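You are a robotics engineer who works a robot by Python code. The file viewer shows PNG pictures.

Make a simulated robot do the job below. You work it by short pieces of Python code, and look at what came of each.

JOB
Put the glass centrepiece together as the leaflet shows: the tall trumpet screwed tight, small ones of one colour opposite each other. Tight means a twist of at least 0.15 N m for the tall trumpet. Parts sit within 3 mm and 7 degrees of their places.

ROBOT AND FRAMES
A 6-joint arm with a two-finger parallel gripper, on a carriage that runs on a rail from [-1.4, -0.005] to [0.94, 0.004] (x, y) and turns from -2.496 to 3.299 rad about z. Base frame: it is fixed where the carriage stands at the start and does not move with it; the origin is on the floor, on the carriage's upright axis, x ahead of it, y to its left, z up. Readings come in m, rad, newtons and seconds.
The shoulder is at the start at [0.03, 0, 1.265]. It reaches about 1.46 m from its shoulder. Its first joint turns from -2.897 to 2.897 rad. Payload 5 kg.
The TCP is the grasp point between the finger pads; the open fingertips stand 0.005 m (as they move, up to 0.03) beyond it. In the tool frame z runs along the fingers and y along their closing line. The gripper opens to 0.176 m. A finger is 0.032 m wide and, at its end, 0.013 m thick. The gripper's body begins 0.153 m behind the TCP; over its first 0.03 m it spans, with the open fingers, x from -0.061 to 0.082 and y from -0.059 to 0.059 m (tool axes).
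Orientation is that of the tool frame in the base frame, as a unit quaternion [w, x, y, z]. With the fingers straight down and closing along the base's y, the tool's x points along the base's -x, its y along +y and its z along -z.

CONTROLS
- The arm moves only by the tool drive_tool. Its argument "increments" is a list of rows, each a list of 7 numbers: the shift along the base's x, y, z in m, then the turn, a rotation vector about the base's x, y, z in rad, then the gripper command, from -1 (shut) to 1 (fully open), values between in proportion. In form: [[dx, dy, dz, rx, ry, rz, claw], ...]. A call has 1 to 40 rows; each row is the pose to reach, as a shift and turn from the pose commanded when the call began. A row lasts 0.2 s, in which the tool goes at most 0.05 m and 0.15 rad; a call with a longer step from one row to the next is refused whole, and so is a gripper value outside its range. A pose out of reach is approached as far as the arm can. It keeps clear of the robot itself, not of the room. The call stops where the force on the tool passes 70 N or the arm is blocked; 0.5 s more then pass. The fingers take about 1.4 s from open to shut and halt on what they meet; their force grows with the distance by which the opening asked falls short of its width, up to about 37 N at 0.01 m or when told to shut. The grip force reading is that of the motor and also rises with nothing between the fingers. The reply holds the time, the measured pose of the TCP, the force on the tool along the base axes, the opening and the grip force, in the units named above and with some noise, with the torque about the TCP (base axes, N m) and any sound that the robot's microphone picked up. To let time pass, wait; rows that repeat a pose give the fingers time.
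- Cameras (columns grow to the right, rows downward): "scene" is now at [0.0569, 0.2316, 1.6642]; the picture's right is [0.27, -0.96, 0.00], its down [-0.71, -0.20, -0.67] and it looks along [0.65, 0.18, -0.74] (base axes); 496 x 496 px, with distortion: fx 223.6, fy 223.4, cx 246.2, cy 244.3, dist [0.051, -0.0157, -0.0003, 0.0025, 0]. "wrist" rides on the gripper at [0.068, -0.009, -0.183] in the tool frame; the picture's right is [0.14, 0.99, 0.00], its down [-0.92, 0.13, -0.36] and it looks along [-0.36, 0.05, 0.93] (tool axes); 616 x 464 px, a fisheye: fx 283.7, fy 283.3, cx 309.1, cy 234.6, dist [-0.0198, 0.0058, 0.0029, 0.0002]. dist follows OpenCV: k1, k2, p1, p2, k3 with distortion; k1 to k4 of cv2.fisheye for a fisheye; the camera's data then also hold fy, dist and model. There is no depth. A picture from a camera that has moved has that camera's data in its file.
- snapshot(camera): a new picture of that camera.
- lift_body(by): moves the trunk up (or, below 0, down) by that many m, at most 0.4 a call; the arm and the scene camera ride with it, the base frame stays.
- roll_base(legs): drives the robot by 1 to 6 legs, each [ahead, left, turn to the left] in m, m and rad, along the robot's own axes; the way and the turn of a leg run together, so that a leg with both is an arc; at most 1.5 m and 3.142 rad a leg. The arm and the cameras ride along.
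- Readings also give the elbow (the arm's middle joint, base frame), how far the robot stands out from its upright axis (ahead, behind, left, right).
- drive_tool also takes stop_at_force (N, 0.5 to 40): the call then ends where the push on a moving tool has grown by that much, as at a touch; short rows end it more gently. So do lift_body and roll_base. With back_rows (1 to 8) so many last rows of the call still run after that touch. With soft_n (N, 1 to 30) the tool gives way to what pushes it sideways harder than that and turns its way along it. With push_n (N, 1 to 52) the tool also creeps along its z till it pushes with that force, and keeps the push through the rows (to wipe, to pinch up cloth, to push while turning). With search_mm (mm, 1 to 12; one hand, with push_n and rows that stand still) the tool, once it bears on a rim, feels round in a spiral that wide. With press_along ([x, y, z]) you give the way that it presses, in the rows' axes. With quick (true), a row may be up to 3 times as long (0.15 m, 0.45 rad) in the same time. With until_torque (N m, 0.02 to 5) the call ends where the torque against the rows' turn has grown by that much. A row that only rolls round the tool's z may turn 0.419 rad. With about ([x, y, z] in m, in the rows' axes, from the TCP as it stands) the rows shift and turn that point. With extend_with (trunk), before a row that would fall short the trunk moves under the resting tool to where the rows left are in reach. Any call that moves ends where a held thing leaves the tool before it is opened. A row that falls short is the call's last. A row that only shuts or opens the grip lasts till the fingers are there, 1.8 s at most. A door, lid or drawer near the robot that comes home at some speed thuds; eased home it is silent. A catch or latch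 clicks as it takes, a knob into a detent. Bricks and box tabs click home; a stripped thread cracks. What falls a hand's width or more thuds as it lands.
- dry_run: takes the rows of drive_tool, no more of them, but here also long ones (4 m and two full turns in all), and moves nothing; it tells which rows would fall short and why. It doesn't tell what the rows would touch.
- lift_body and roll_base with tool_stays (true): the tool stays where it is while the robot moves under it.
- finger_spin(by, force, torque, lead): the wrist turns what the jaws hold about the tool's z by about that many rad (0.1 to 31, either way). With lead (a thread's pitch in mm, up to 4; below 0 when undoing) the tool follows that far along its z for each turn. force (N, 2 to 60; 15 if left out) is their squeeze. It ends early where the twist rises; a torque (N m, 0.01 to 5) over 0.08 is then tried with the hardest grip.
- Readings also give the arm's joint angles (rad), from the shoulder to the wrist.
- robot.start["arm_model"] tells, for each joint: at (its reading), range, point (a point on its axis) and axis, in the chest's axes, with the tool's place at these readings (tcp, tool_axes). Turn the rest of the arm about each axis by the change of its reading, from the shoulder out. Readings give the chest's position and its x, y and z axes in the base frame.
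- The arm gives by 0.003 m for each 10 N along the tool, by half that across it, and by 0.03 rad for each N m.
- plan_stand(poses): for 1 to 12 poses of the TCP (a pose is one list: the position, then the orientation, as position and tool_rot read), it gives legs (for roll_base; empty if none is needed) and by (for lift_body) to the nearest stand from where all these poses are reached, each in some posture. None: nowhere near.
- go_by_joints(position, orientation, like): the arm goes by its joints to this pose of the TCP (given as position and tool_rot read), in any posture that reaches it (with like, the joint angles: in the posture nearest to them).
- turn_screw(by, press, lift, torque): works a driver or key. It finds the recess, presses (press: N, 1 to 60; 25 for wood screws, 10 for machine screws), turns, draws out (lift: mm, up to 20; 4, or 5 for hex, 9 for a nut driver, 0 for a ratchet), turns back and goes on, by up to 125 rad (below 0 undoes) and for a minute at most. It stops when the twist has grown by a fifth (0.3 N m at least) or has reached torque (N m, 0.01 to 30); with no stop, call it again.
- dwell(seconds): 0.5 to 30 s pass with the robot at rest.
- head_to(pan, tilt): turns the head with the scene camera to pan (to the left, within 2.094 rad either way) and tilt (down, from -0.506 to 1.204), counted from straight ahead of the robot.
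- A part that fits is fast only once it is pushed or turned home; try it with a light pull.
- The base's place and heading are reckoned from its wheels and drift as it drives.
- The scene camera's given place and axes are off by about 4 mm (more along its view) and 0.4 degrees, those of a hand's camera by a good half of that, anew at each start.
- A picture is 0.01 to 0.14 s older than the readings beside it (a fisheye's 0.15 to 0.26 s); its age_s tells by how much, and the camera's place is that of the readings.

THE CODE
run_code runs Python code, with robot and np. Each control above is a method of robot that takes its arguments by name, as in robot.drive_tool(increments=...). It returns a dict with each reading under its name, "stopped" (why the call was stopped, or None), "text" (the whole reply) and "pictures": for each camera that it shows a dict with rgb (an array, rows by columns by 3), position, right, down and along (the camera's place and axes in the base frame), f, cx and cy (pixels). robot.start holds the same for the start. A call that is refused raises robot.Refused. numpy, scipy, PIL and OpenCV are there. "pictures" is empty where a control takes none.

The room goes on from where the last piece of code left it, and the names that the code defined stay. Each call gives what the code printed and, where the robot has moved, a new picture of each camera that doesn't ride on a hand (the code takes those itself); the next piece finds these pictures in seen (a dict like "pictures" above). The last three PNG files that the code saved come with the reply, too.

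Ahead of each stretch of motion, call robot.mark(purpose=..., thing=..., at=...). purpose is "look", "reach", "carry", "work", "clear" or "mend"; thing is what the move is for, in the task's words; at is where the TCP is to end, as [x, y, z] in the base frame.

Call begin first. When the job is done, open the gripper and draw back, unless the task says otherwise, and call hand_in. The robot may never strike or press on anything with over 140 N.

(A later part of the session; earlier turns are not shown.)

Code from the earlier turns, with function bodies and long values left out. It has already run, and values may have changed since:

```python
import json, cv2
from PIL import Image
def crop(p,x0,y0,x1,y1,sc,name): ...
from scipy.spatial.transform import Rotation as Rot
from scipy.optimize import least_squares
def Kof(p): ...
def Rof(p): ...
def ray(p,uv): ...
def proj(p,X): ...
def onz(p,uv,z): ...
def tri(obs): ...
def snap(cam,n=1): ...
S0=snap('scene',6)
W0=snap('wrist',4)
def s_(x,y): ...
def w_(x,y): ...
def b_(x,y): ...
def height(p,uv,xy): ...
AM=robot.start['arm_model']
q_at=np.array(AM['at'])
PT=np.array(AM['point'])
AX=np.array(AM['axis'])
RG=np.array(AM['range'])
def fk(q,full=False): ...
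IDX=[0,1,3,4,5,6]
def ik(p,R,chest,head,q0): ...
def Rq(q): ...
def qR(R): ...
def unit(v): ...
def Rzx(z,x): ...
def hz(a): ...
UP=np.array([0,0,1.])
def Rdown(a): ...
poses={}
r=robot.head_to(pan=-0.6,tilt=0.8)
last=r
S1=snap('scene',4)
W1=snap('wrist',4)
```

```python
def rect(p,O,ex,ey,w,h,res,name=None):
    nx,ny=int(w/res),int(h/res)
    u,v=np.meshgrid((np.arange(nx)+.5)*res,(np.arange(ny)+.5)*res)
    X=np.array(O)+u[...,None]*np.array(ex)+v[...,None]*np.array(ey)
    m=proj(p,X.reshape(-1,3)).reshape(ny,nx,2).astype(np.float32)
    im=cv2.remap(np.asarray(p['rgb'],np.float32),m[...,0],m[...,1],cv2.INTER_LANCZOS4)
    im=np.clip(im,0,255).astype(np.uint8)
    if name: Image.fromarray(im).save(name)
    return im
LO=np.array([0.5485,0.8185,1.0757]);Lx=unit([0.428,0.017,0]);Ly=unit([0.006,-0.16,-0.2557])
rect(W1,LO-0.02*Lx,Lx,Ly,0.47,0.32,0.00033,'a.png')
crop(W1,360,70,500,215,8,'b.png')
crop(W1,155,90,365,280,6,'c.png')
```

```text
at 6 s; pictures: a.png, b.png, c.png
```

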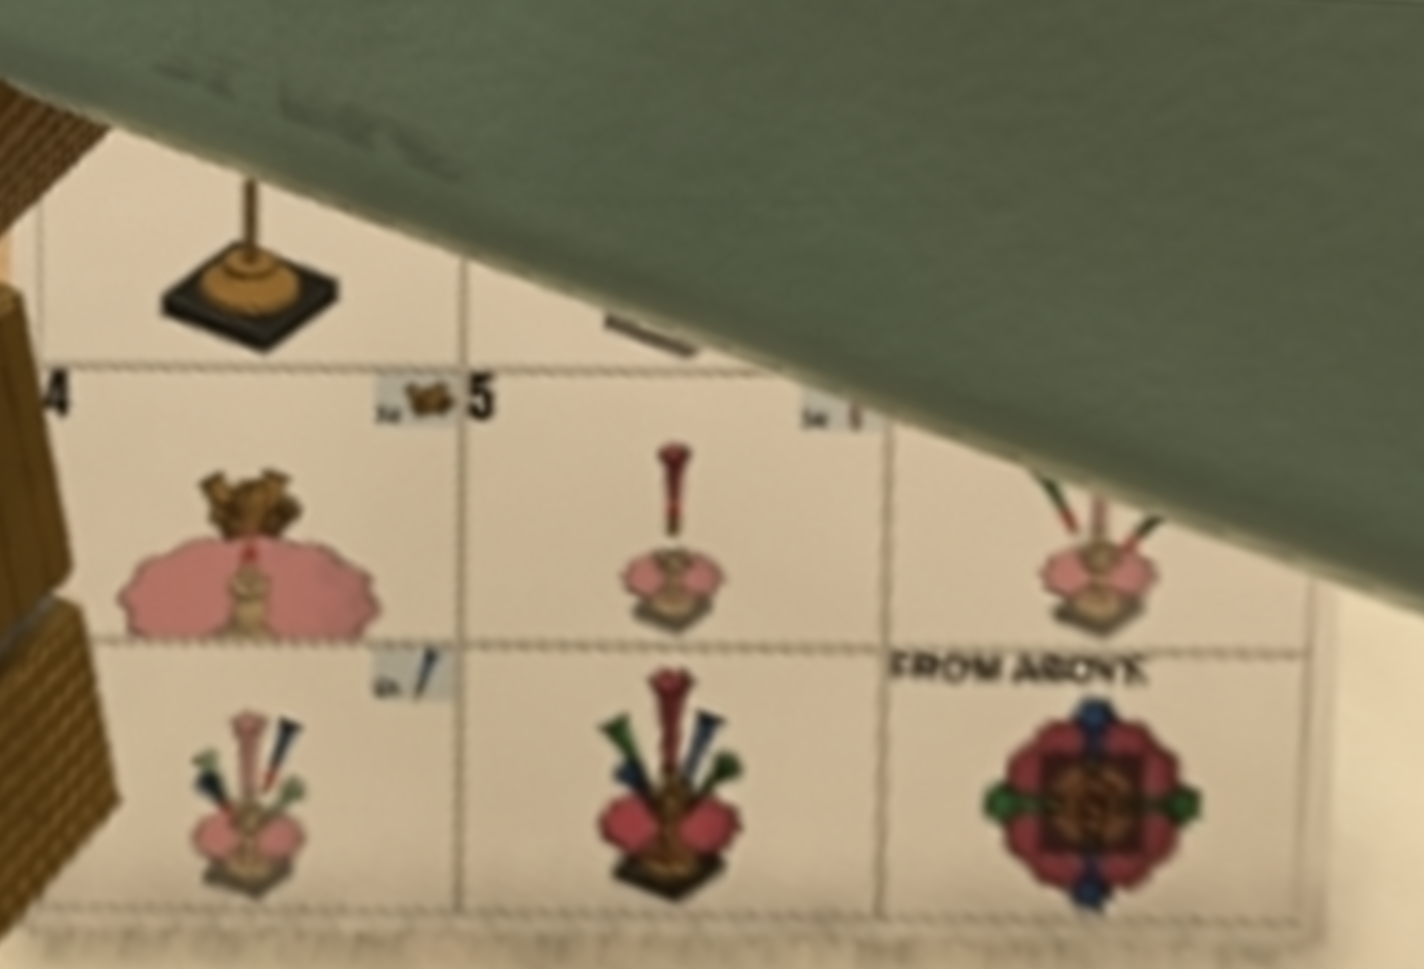

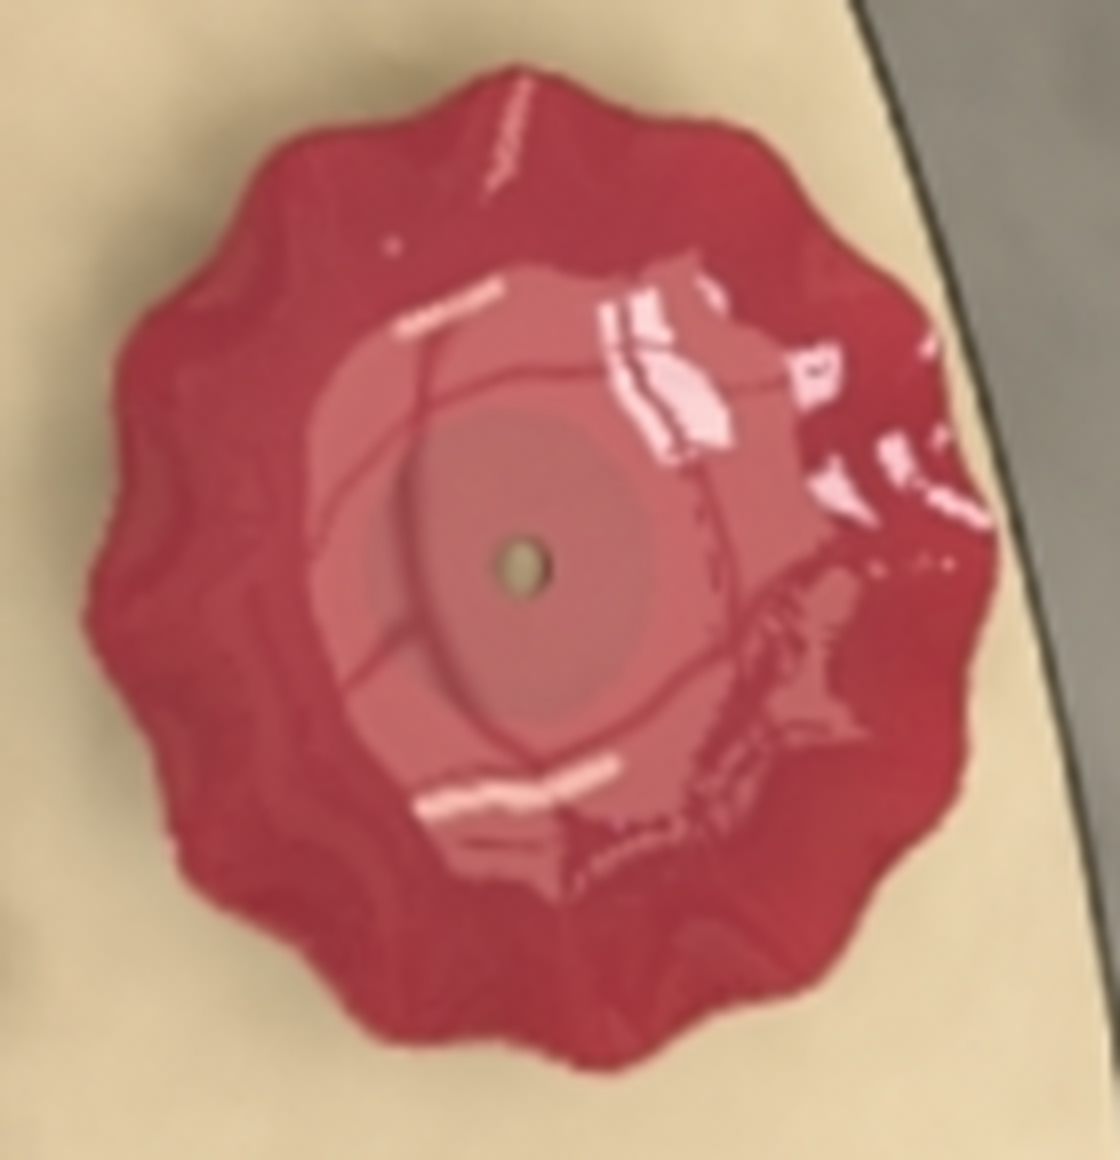

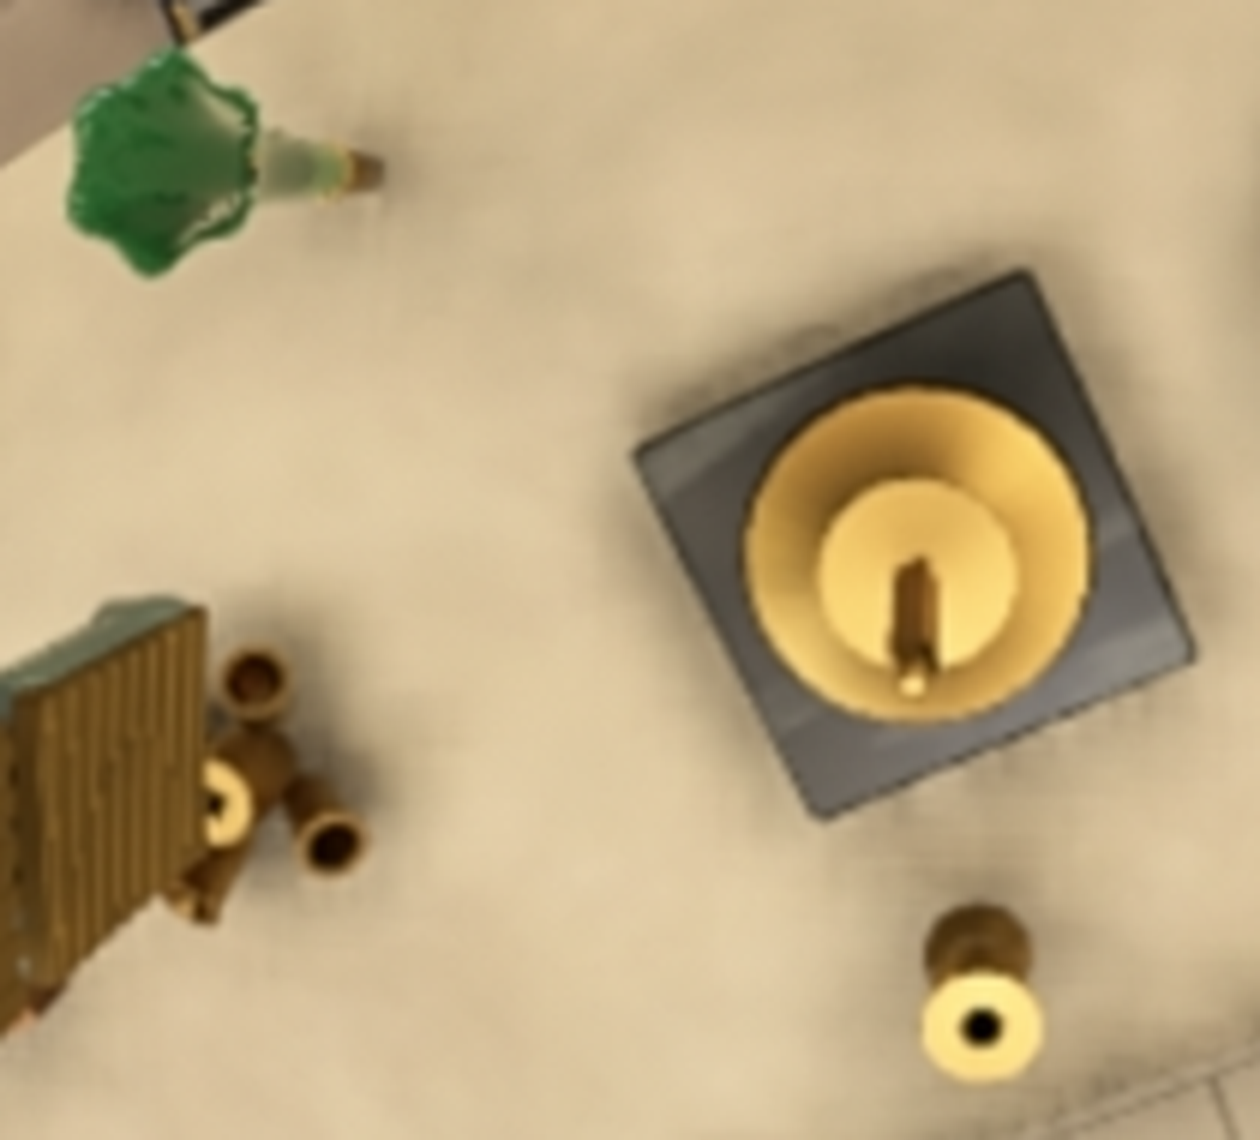

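```python
def mk(x0,y0,sc): return lambda x,y:(x0+x/sc-0.5,y0+y/sc-0.5)
d_=mk(360,70,8);c_=mk(155,90,6)
print('hole',tri([(S0,s_(578,846)),(W0,w_(1186,341)),(W1,d_(525,567))]))
print('spacer top',tri([(S0,b_(110,738)),(W1,c_(982,1027))]))
print('rod top',tri([(S0,b_(316,685)),(W1,c_(912,685))]))
print('crown top',tri([(S0,b_(478,574)),(W1,c_(211,804))]))
print('table corner',tri([(S0,s_(851,1115)),(W0,w_(1095,173)),(W1,w_(881,13))]))
lob=[(520,66),(742,130),(925,310),(999,550),(962,795),(815,988),(610,1075),(380,1042),(185,875),(82,620),(125,345),(288,140)]
for z in (0.85,0.855,0.86,0.865):
    P=onz(W1,[d_(*l) for l in lob],z);c=P.mean(0);print(z,c,np.linalg.norm(P-c,axis=1).mean(),np.round(np.degrees(np.arctan2(*(P-c)[:,1::-1].T))))
for z in (0.82,0.825): print(onz(W1,d_(525,567),z))
P=onz(W1,[c_(*l) for l in [(630,455),(1028,265),(1199,658),(820,827)]],0.838);print(P,P.mean(0),np.degrees(np.arctan2(*(np.roll(P,-1,0)-P)[:,1::-1].T)),np.linalg.norm(np.roll(P,-1,0)-P,axis=1))
def view(p,X,size,n=700,up=UP,name=None):
    X=np.array(X,float);d=unit(X-p['position']);ex=unit(np.cross(d,up));ey=np.cross(d,ex)
    return rect(p,X-size/2*(ex+ey),ex,ey,size+1e-9,size+1e-9,size/n,name)
D=[0.499,0.489,0.84]
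Image.fromarray(np.hstack([view(W0,D,0.26),view(S1,D,0.26)])).save('a.png')
Image.fromarray(np.hstack([view(W0,[0.713,0.485,0.9],0.2),view(W1,[0.713,0.485,0.92],0.08)])).save('b.png')
Image.fromarray(np.vstack([rect(S0,LO-0.02*Lx,Lx,Ly,0.47,0.22,0.0004),rect(S1,LO-0.02*Lx,Lx,Ly,0.47,0.22,0.0004)])).save('c.png')
```

```text
hole (array([0.4967, 0.4855, 0.8269]), [array([0.7, 0.5]), array([0.5, 0.2]), array([0.2, 1.6])])
spacer top (array([0.7364, 0.599 , 0.8747]), [array([0.8, 0.4]), array([0.9, 2.4])])
rod top (array([0.7057, 0.479 , 0.9747]), [array([0.6, 0.2]), array([1.2, 2.1])])
crown top (array([0.9014, 0.4589, 0.8757]), [array([ 0.6, -0. ]), array([1.4, 1.4])])
table corner (array([0.369 , 0.2595, 0.8238]), [array([0.5, 0.4]), array([ 1.1, -0.3]), array([-1.1,  0.9])])
0.85 [0.4934 0.484  0.85  ] 0.10499687337079054 [-104. -132. -163.  167.  137.  106.   77.   47.   17.  -14.  -44.  -74.]
0.855 [0.4954 0.4831 0.855 ] 0.10377796376583591 [-104. -132. -163.  167.  137.  106.   77.   47.   17.  -14.  -44.  -74.]
0.86 [0.4975 0.4821 0.86  ] 0.10255905416088129 [-104. -132. -163.  167.  137.  106.   77.   47.   17.  -14.  -44.  -74.]
0.865 [0.4996 0.4812 0.865 ] 0.1013401445559267 [-104. -132. -163.  167.  137.  106.   77.   47.   17.  -14.  -44.  -74.]
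[0.4935 0.484  0.82  ]
[0.4954 0.4831 0.825 ]
[[0.7651 0.4225 0.838 ]
 [0.6505 0.4169 0.838 ]
 [0.6466 0.5318 0.838 ]
 [0.7604 0.5373 0.838 ]] [0.7056 0.4771 0.838 ] [-177.2159   91.9491    2.7782  -87.6306] [0.1148 0.1149 0.1139 0.1149]
at 6 s; pictures: a.png, b.png, c.png
```

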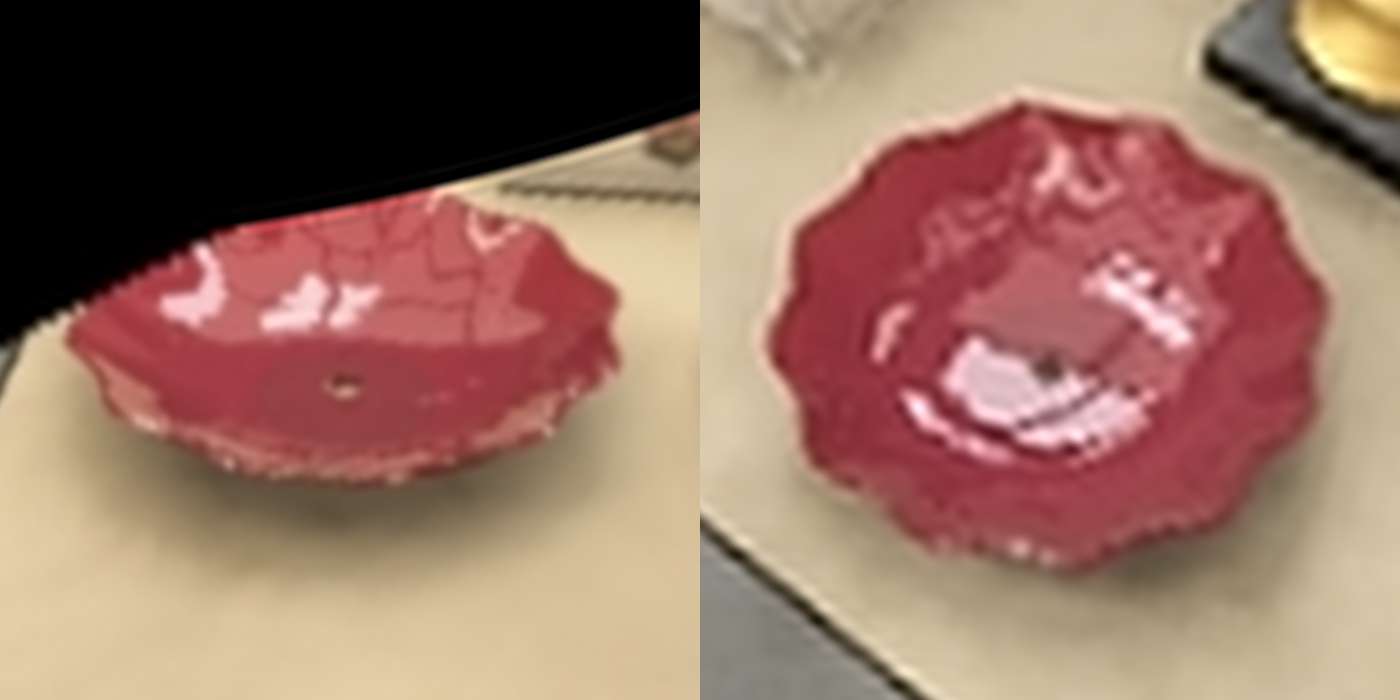

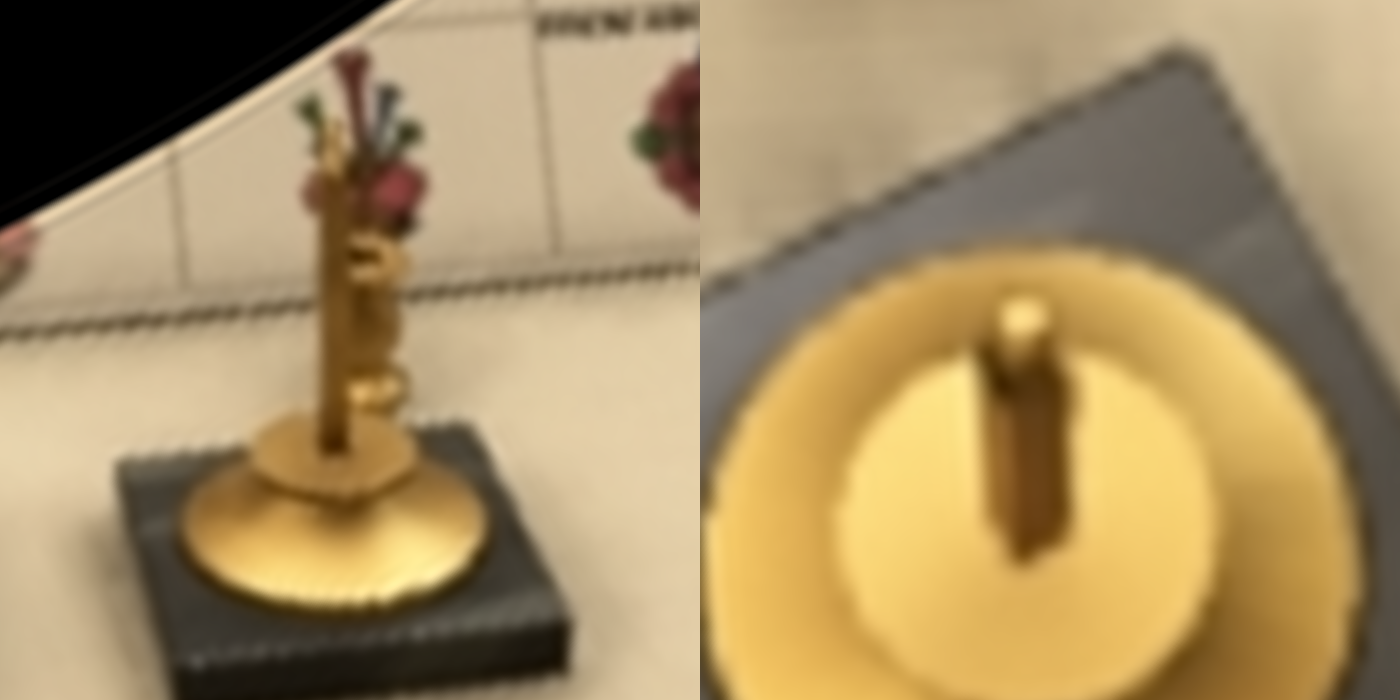

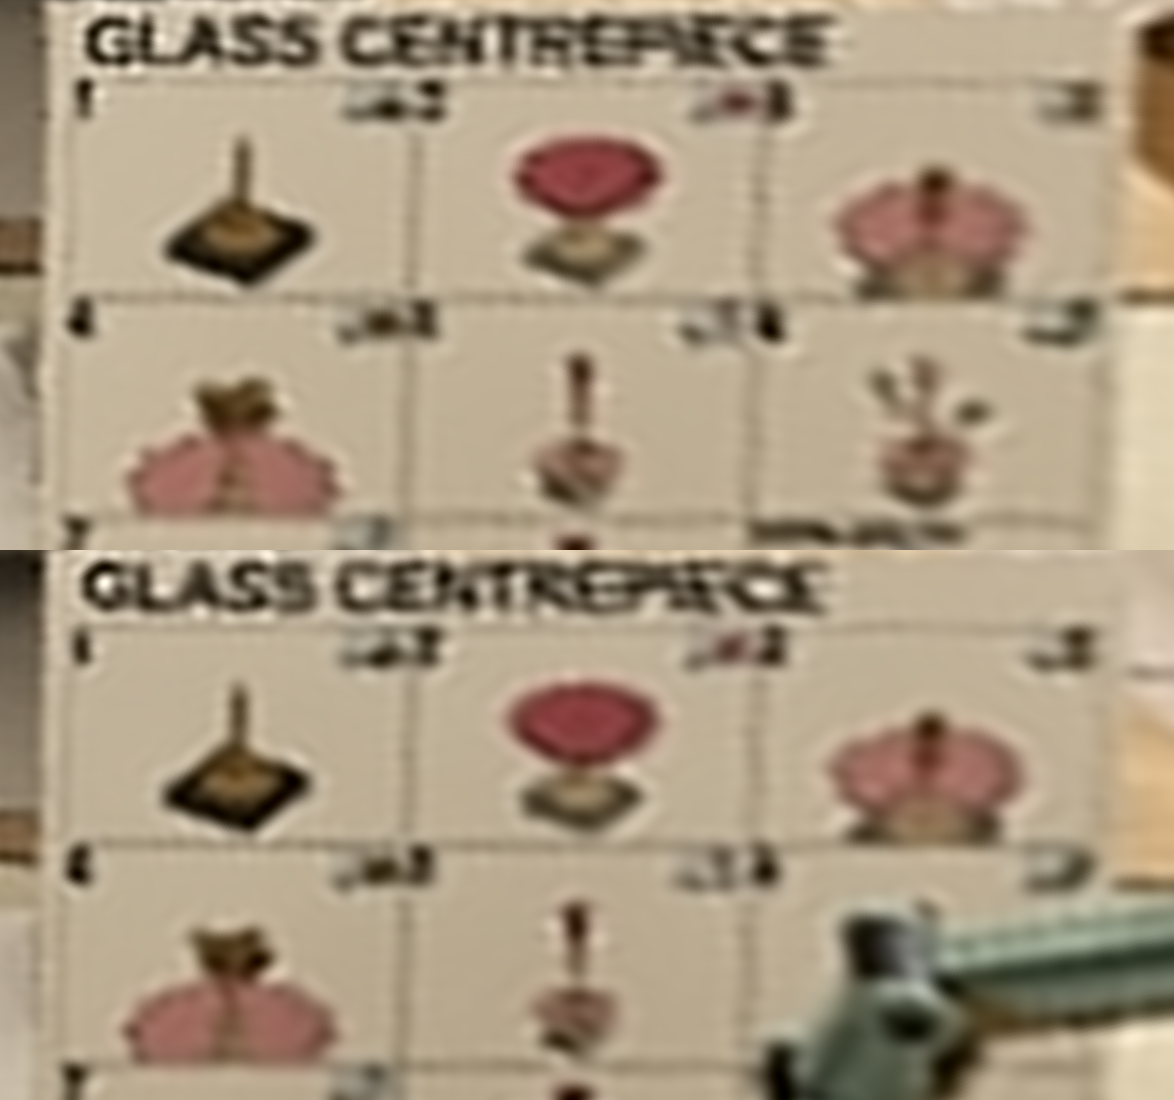

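```python
def tag(p,r):
    p['tp']=np.array(r['position']);p['tR']=Rq(r['tool_rot']);return p
tag(W1,last);tag(W0,robot.start)
for W in (W0,W1): print(W['tR'].T@(W['position']-W['tp']),(W['tR'].T@Rof(W)).T)
CP=np.array([0.0675,-0.0088,-0.1835]);CR=Rot.from_matrix([W['tR'].T@Rof(W) for W in (W0,W1)]).mean().as_matrix()
def toolcam(W):
    q=dict(W);q['position']=CP;q['right'],q['down'],q['along']=CR.T;return q
def grid(im,O2,res,step=0.01,sg=(1,1)):
    im=im.copy();h,w=im.shape[:2]
    for ax,n in((0,w),(1,h)):
        a,b=sorted((O2[ax],O2[ax]+sg[ax]*n*res))
        for k in range(int(np.ceil(a/step)),int(np.floor(b/step))+1):
            c=int(round((k*step-O2[ax])*sg[ax]/res))
            o=im.copy()
            if ax==0: cv2.line(o,(c,0),(c,h),(0,255,255),1)
            else: cv2.line(o,(0,c),(w,c),(0,255,255),1)
            im=cv2.addWeighted(o,0.3,im,0.7,0)
            cv2.putText(im,'%g'%round(k*step*1000,1),(c+1,12) if ax==0 else (0,c-1),0,0.4,(0,0,255),1)
    return im
T1=toolcam(W1)
im=rect(T1,[0.016,-0.14,-0.14],[0,1,0],[0,0,1],0.28,0.18,0.0002)
Image.fromarray(grid(im,(-0.14,-0.14),0.0002)).save('a.png')
crop(S1,190,140,280,240,10,'b.png')
```

```text
[ 0.0665 -0.0087 -0.1836] [[ 0.1373  0.9905 -0.0009]
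 [-0.924   0.1278 -0.3605]
 [-0.357   0.0504  0.9327]]
[ 0.0686 -0.0096 -0.1841] [[ 0.1375  0.9905 -0.0004]
 [-0.9232  0.128  -0.3623]
 [-0.3589  0.0502  0.932 ]]
at 6 s; pictures: a.png, b.png
```

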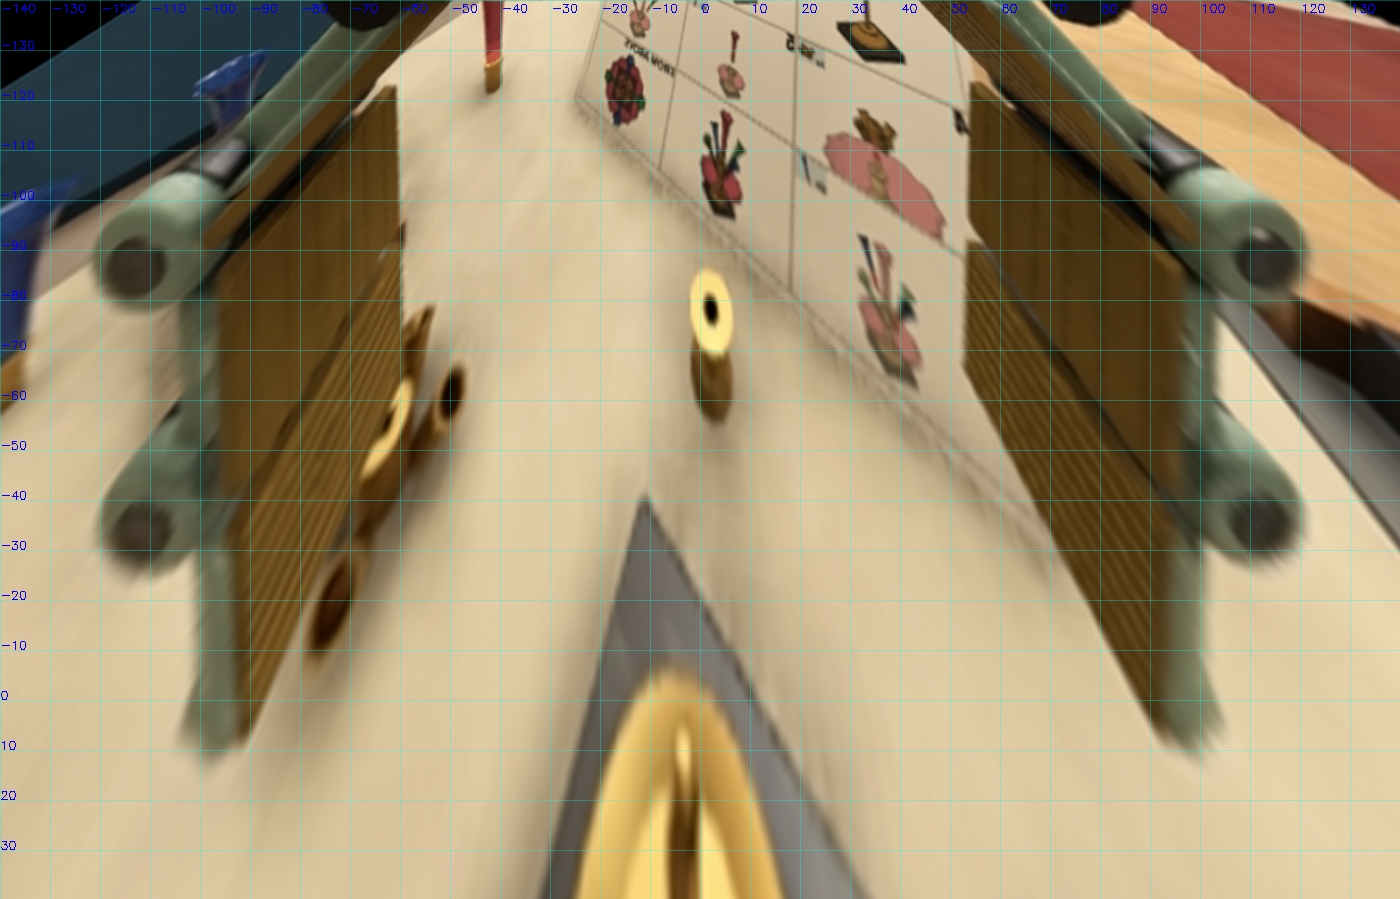

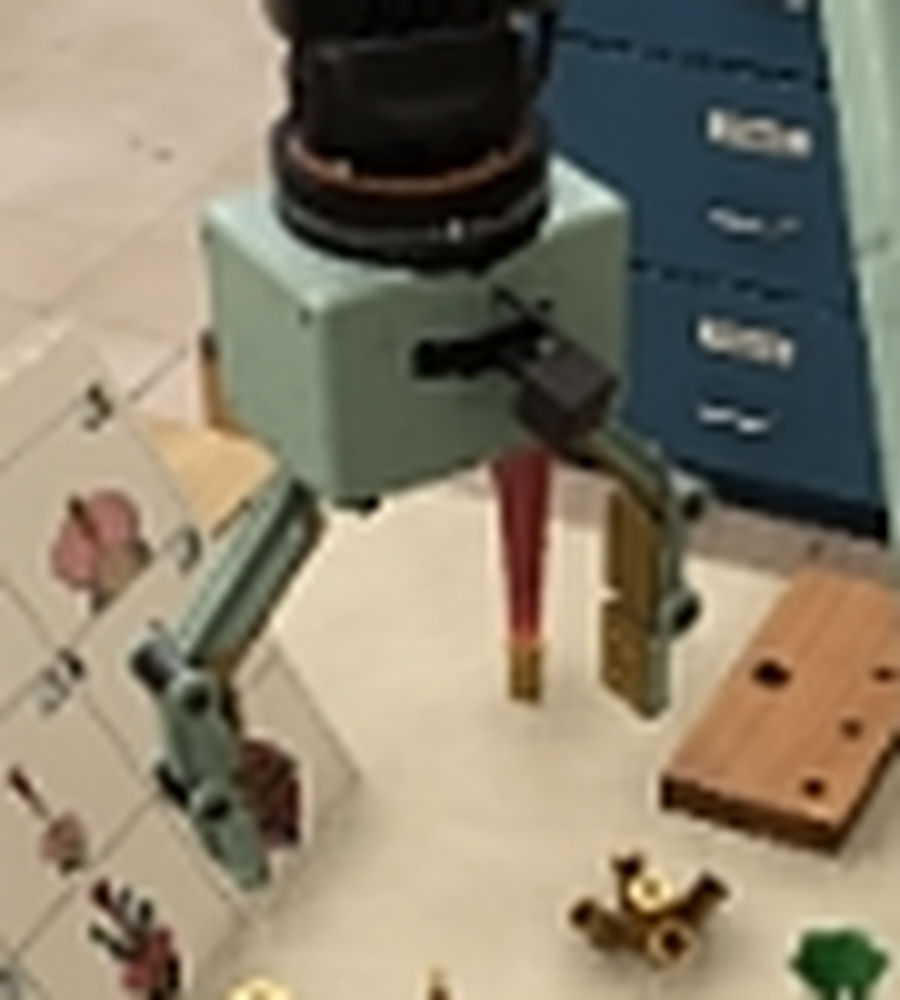

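```python
from scipy.interpolate import PchipInterpolator
from scipy.spatial.transform import RotationSpline, Slerp
CMD={'p':np.array([0.6986,0.46545,1.0966]),'R':Rq(last['tool_rot']),'w':0.176}
def claw(w): return float(np.clip(2*w/0.176-1,-1,1))
def plan(wps,v=0.04,wv=0.12,ease=True):
    # wps: list of (p,R,width); None keeps the previous value
    P=[CMD['p']];Rs=[CMD['R']];Wd=[CMD['w']]
    for p,R,w in wps:
        P.append(P[-1] if p is None else np.array(p,float));Rs.append(Rs[-1] if R is None else R);Wd.append(Wd[-1] if w is None else w)
    P=np.array(P);RR=Rot.from_matrix(Rs)
    seg=[max(np.linalg.norm(P[i+1]-P[i])/v,(RR[i+1]*RR[i].inv()).magnitude()/wv,0.3) for i in range(len(P)-1)]
    T=np.r_[0,np.cumsum(seg)];fp=PchipInterpolator(T,P);fr=Slerp(T,RR)
    n=int(np.ceil(T[-1]))+(2 if ease else 0)
    while True:
        sp=np.ones(n)
        if ease: sp=np.minimum(1,np.minimum(np.arange(1,n+1),np.arange(n,0,-1))/3.)
        s=np.minimum(np.cumsum(sp)/sp.sum()*T[-1],T[-1]);pp=fp(s);rr=fr(s)
        dp=np.linalg.norm(np.diff(np.vstack([P[0],pp]),axis=0),axis=1).max()
        ra=Rot.concatenate([RR[0],rr]);dr=(ra[1:]*ra[:-1].inv()).magnitude().max()
        if dp<0.049 and dr<0.148: break
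        n+=1
    ww=np.interp(s,T,Wd)
    return [list(map(float,np.r_[pp[i]-P[0],(rr[i]*RR[0].inv()).as_rotvec(),claw(ww[i])])) for i in range(n)],(P[-1],Rs[-1],Wd[-1])
def brief(r):
    ks=('position','force','wrist_torque','width','finger_force','joint angles')
    print('t',r['time'],'stop:',r['stopped'],*[f"| {k} {r[k]}" for k in ks])
    std=('time','position','tool_rot','force:','wrist_torque','width','finger_force','joint angles','elbow','trunk','robot x','stands','chest','head pan')
    for l in r['text'].split('\n'):
        if not l.startswith(std): print('   >>',l)
def sync(r): CMD['p']=np.array(r['position']);CMD['R']=Rq(r['tool_rot'])
def go(wps,v=0.04,wv=0.12,ease=True,hold=0,**kw):
    global last
    rows,(p,R,w)=plan(wps,v,wv,ease);rows+= [rows[-1]]*hold
    r=robot.drive_tool(increments=rows,**kw);last=r
    CMD.update(p=p,R=R,w=w)
    e=np.array(r['position'])-p;er=Rot.from_matrix(Rq(r['tool_rot'])@R.T).as_rotvec()
    if r['stopped'] or 'push_n' in kw or 'soft_n' in kw: sync(r)
    brief(r);print('   rows',len(rows),'err mm',np.round(e*1000,1),'rot',np.round(er,3));return r
def dry(wps,**k):
    rows,_=plan(wps,**k);print(len(rows),robot.dry_run(increments=rows)['text'])
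def wsnap(n=3):
    p=snap('wrist',n);tag(p,last);p['cp']=CMD['p'].copy();p['cR']=CMD['R'].copy();p['q']=last['joint angles'];return p
DC=np.array([0.4950,0.4833,0.822]);aD=0.035;sl=np.radians(32)
zD=hz(aD)*np.cos(sl)-UP*np.sin(sl);RD=Rzx(zD,hz(aD-np.pi/2))
rim=DC-0.098*hz(aD)+UP*0.030
pre=rim-0.075*zD+UP*0.005;print(rim,pre)
dry([([0.42,0.475,1.0],None,0.05),(pre,RD,0.02)])
dry([(pre,RD,0.02),(rim,None,None),(rim+[0,0,0.18],None,None),(rim+[0.21,0,0.18],None,None)])
```

```text
[0.3971 0.4799 0.852 ] [0.3335 0.4776 0.8967]
20 every row is in reach
39 every row is in reach
at 6 s; pictures: scene
```

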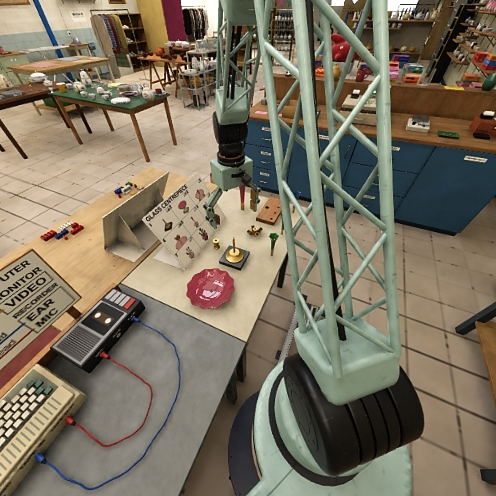

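```python
R0=CMD['R'].copy();p0=CMD['p'].copy()
Rm=Slerp([0,1],Rot.from_matrix([R0,RD]))(0.4).as_matrix();pm=p0+0.4*(pre-p0)+UP*0.02
dry([(pm,Rm,0.11),(pre,RD,0.016)])
robot.mark(purpose='reach',thing='dish',at=list(map(float,rim)))
r=go([(pm,Rm,0.11)],hold=1);W2=wsnap()
r=go([(pre,RD,0.016)],hold=1);W3=wsnap()
crop(W2,0,0,616,464,2,'a.png');crop(W3,0,0,616,464,2,'b.png')
for W in (W2,W3): print(W['tR'].T@(W['position']-W['tp']),W['age_s'])
```

```text
13 every row is in reach
t 8.1 stop: None | position [0.5533, 0.4699, 1.0354] | force [-0.2, -0.2, 0.4] | wrist_torque [-0.05, 0.03, -0.01] | width 0.1097 | finger_force 0.3 | joint angles [-0.11, 0.55, 0.0, 2.409, -1.419, 0.4, 1.283]
   >> joints allow a turn about the tool's z of: [1.745, -4.189]
   rows 7 err mm [ 0.7 -0.4 -1.3] rot [-0.003 -0.002  0.   ]
t 10.4 stop: None | position [0.3349, 0.4773, 0.8969] | force [0.7, 0.0, -0.1] | wrist_torque [-0.03, 0.03, -0.01] | width 0.0154 | finger_force 0.0 | joint angles [-0.883, 1.087, 0.0, 2.423, -1.503, 0.942, 2.007]
   >> joints allow a turn about the tool's z of: [0.873, -4.887]
   rows 10 err mm [ 1.4 -0.3  0.2] rot [ 0.001 -0.002  0.001]
[ 0.0656 -0.0094 -0.1833] 0.188
[ 0.0678 -0.0101 -0.1831] 0.182
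at 10 s; pictures: scene, a.png, b.png
```

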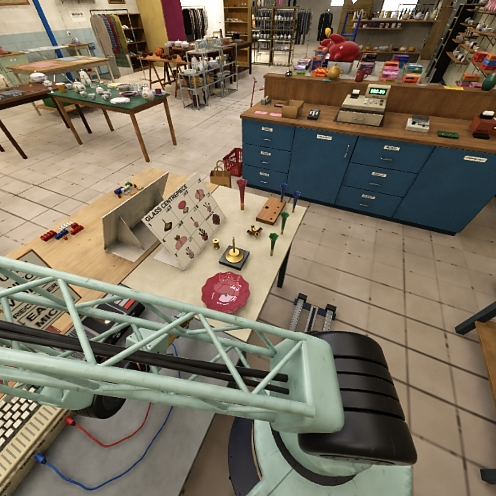

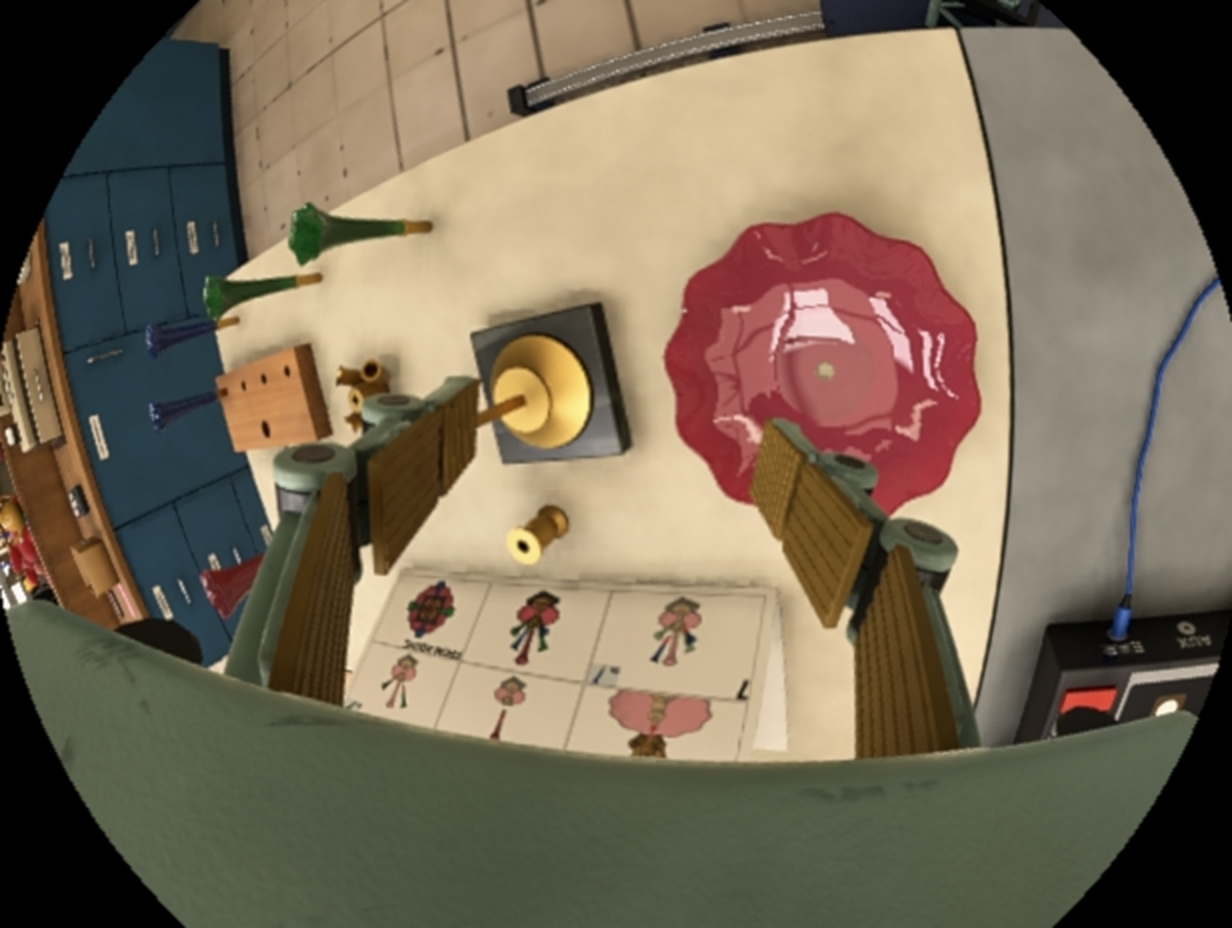

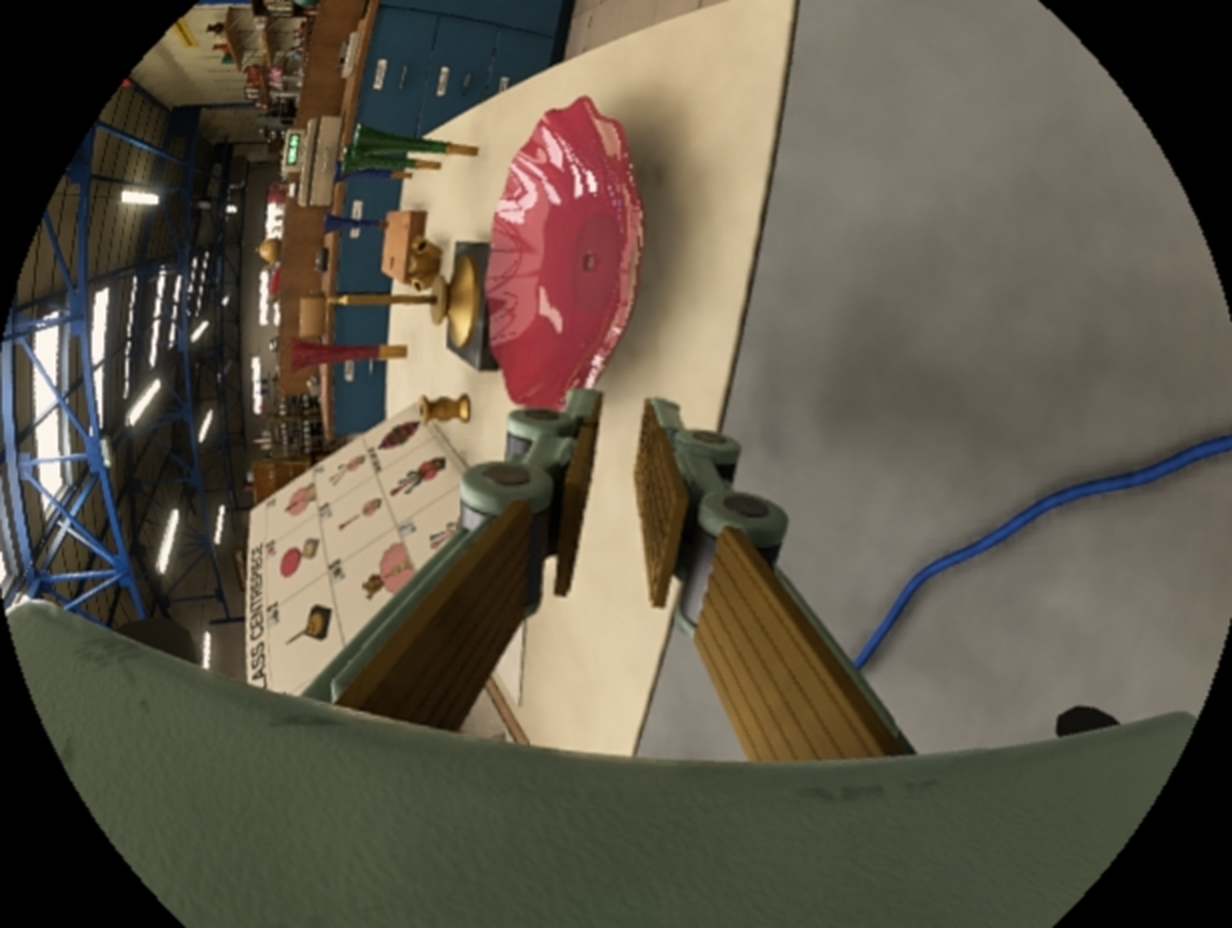

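```python
def vcam(p,X,size,n=700,up=UP,ny=None):
    X=np.array(X,float);d=unit(X-p['position']);ex=unit(np.cross(d,up));ey=np.cross(d,ex);res=size/n;ny=ny or n
    im=rect(p,X-res*(n/2*ex+ny/2*ey),ex,ey,res*n+1e-9,res*ny+1e-9,res)
    f=np.linalg.norm(X-p['position'])/res
    return dict(rgb=im,position=np.array(p['position']),right=ex,down=ey,along=d,f=f,fy=f,cx=n/2-.5,cy=ny/2-.5,dist=np.zeros(5),model='radial')
def save(name,*ims): Image.fromarray(np.hstack([i['rgb'] if isinstance(i,dict) else i for i in ims]).astype(np.uint8)).save(name)
W3b=wsnap(4);print(W3b['position'],W3['position'],W3b['along'],W3['along'],np.abs(W3b['rgb']-W3['rgb']).mean())
V3d=vcam(W3b,DC+UP*0.015,0.25,1400,ny=700);save('a.png',V3d)
V3f=vcam(W3b,[0.706,0.50,0.89],0.28,1400,ny=1000);save('b.png',V3f)
crop(W2,225,95,500,290,5,'c.png')
```

```text
[0.1873 0.404  1.0021] [0.1873 0.404  1.0021] [ 0.7509  0.3866 -0.5354] [ 0.7509  0.3866 -0.5354] 5.583022730382645
at 10 s; pictures: a.png, b.png, c.png
```

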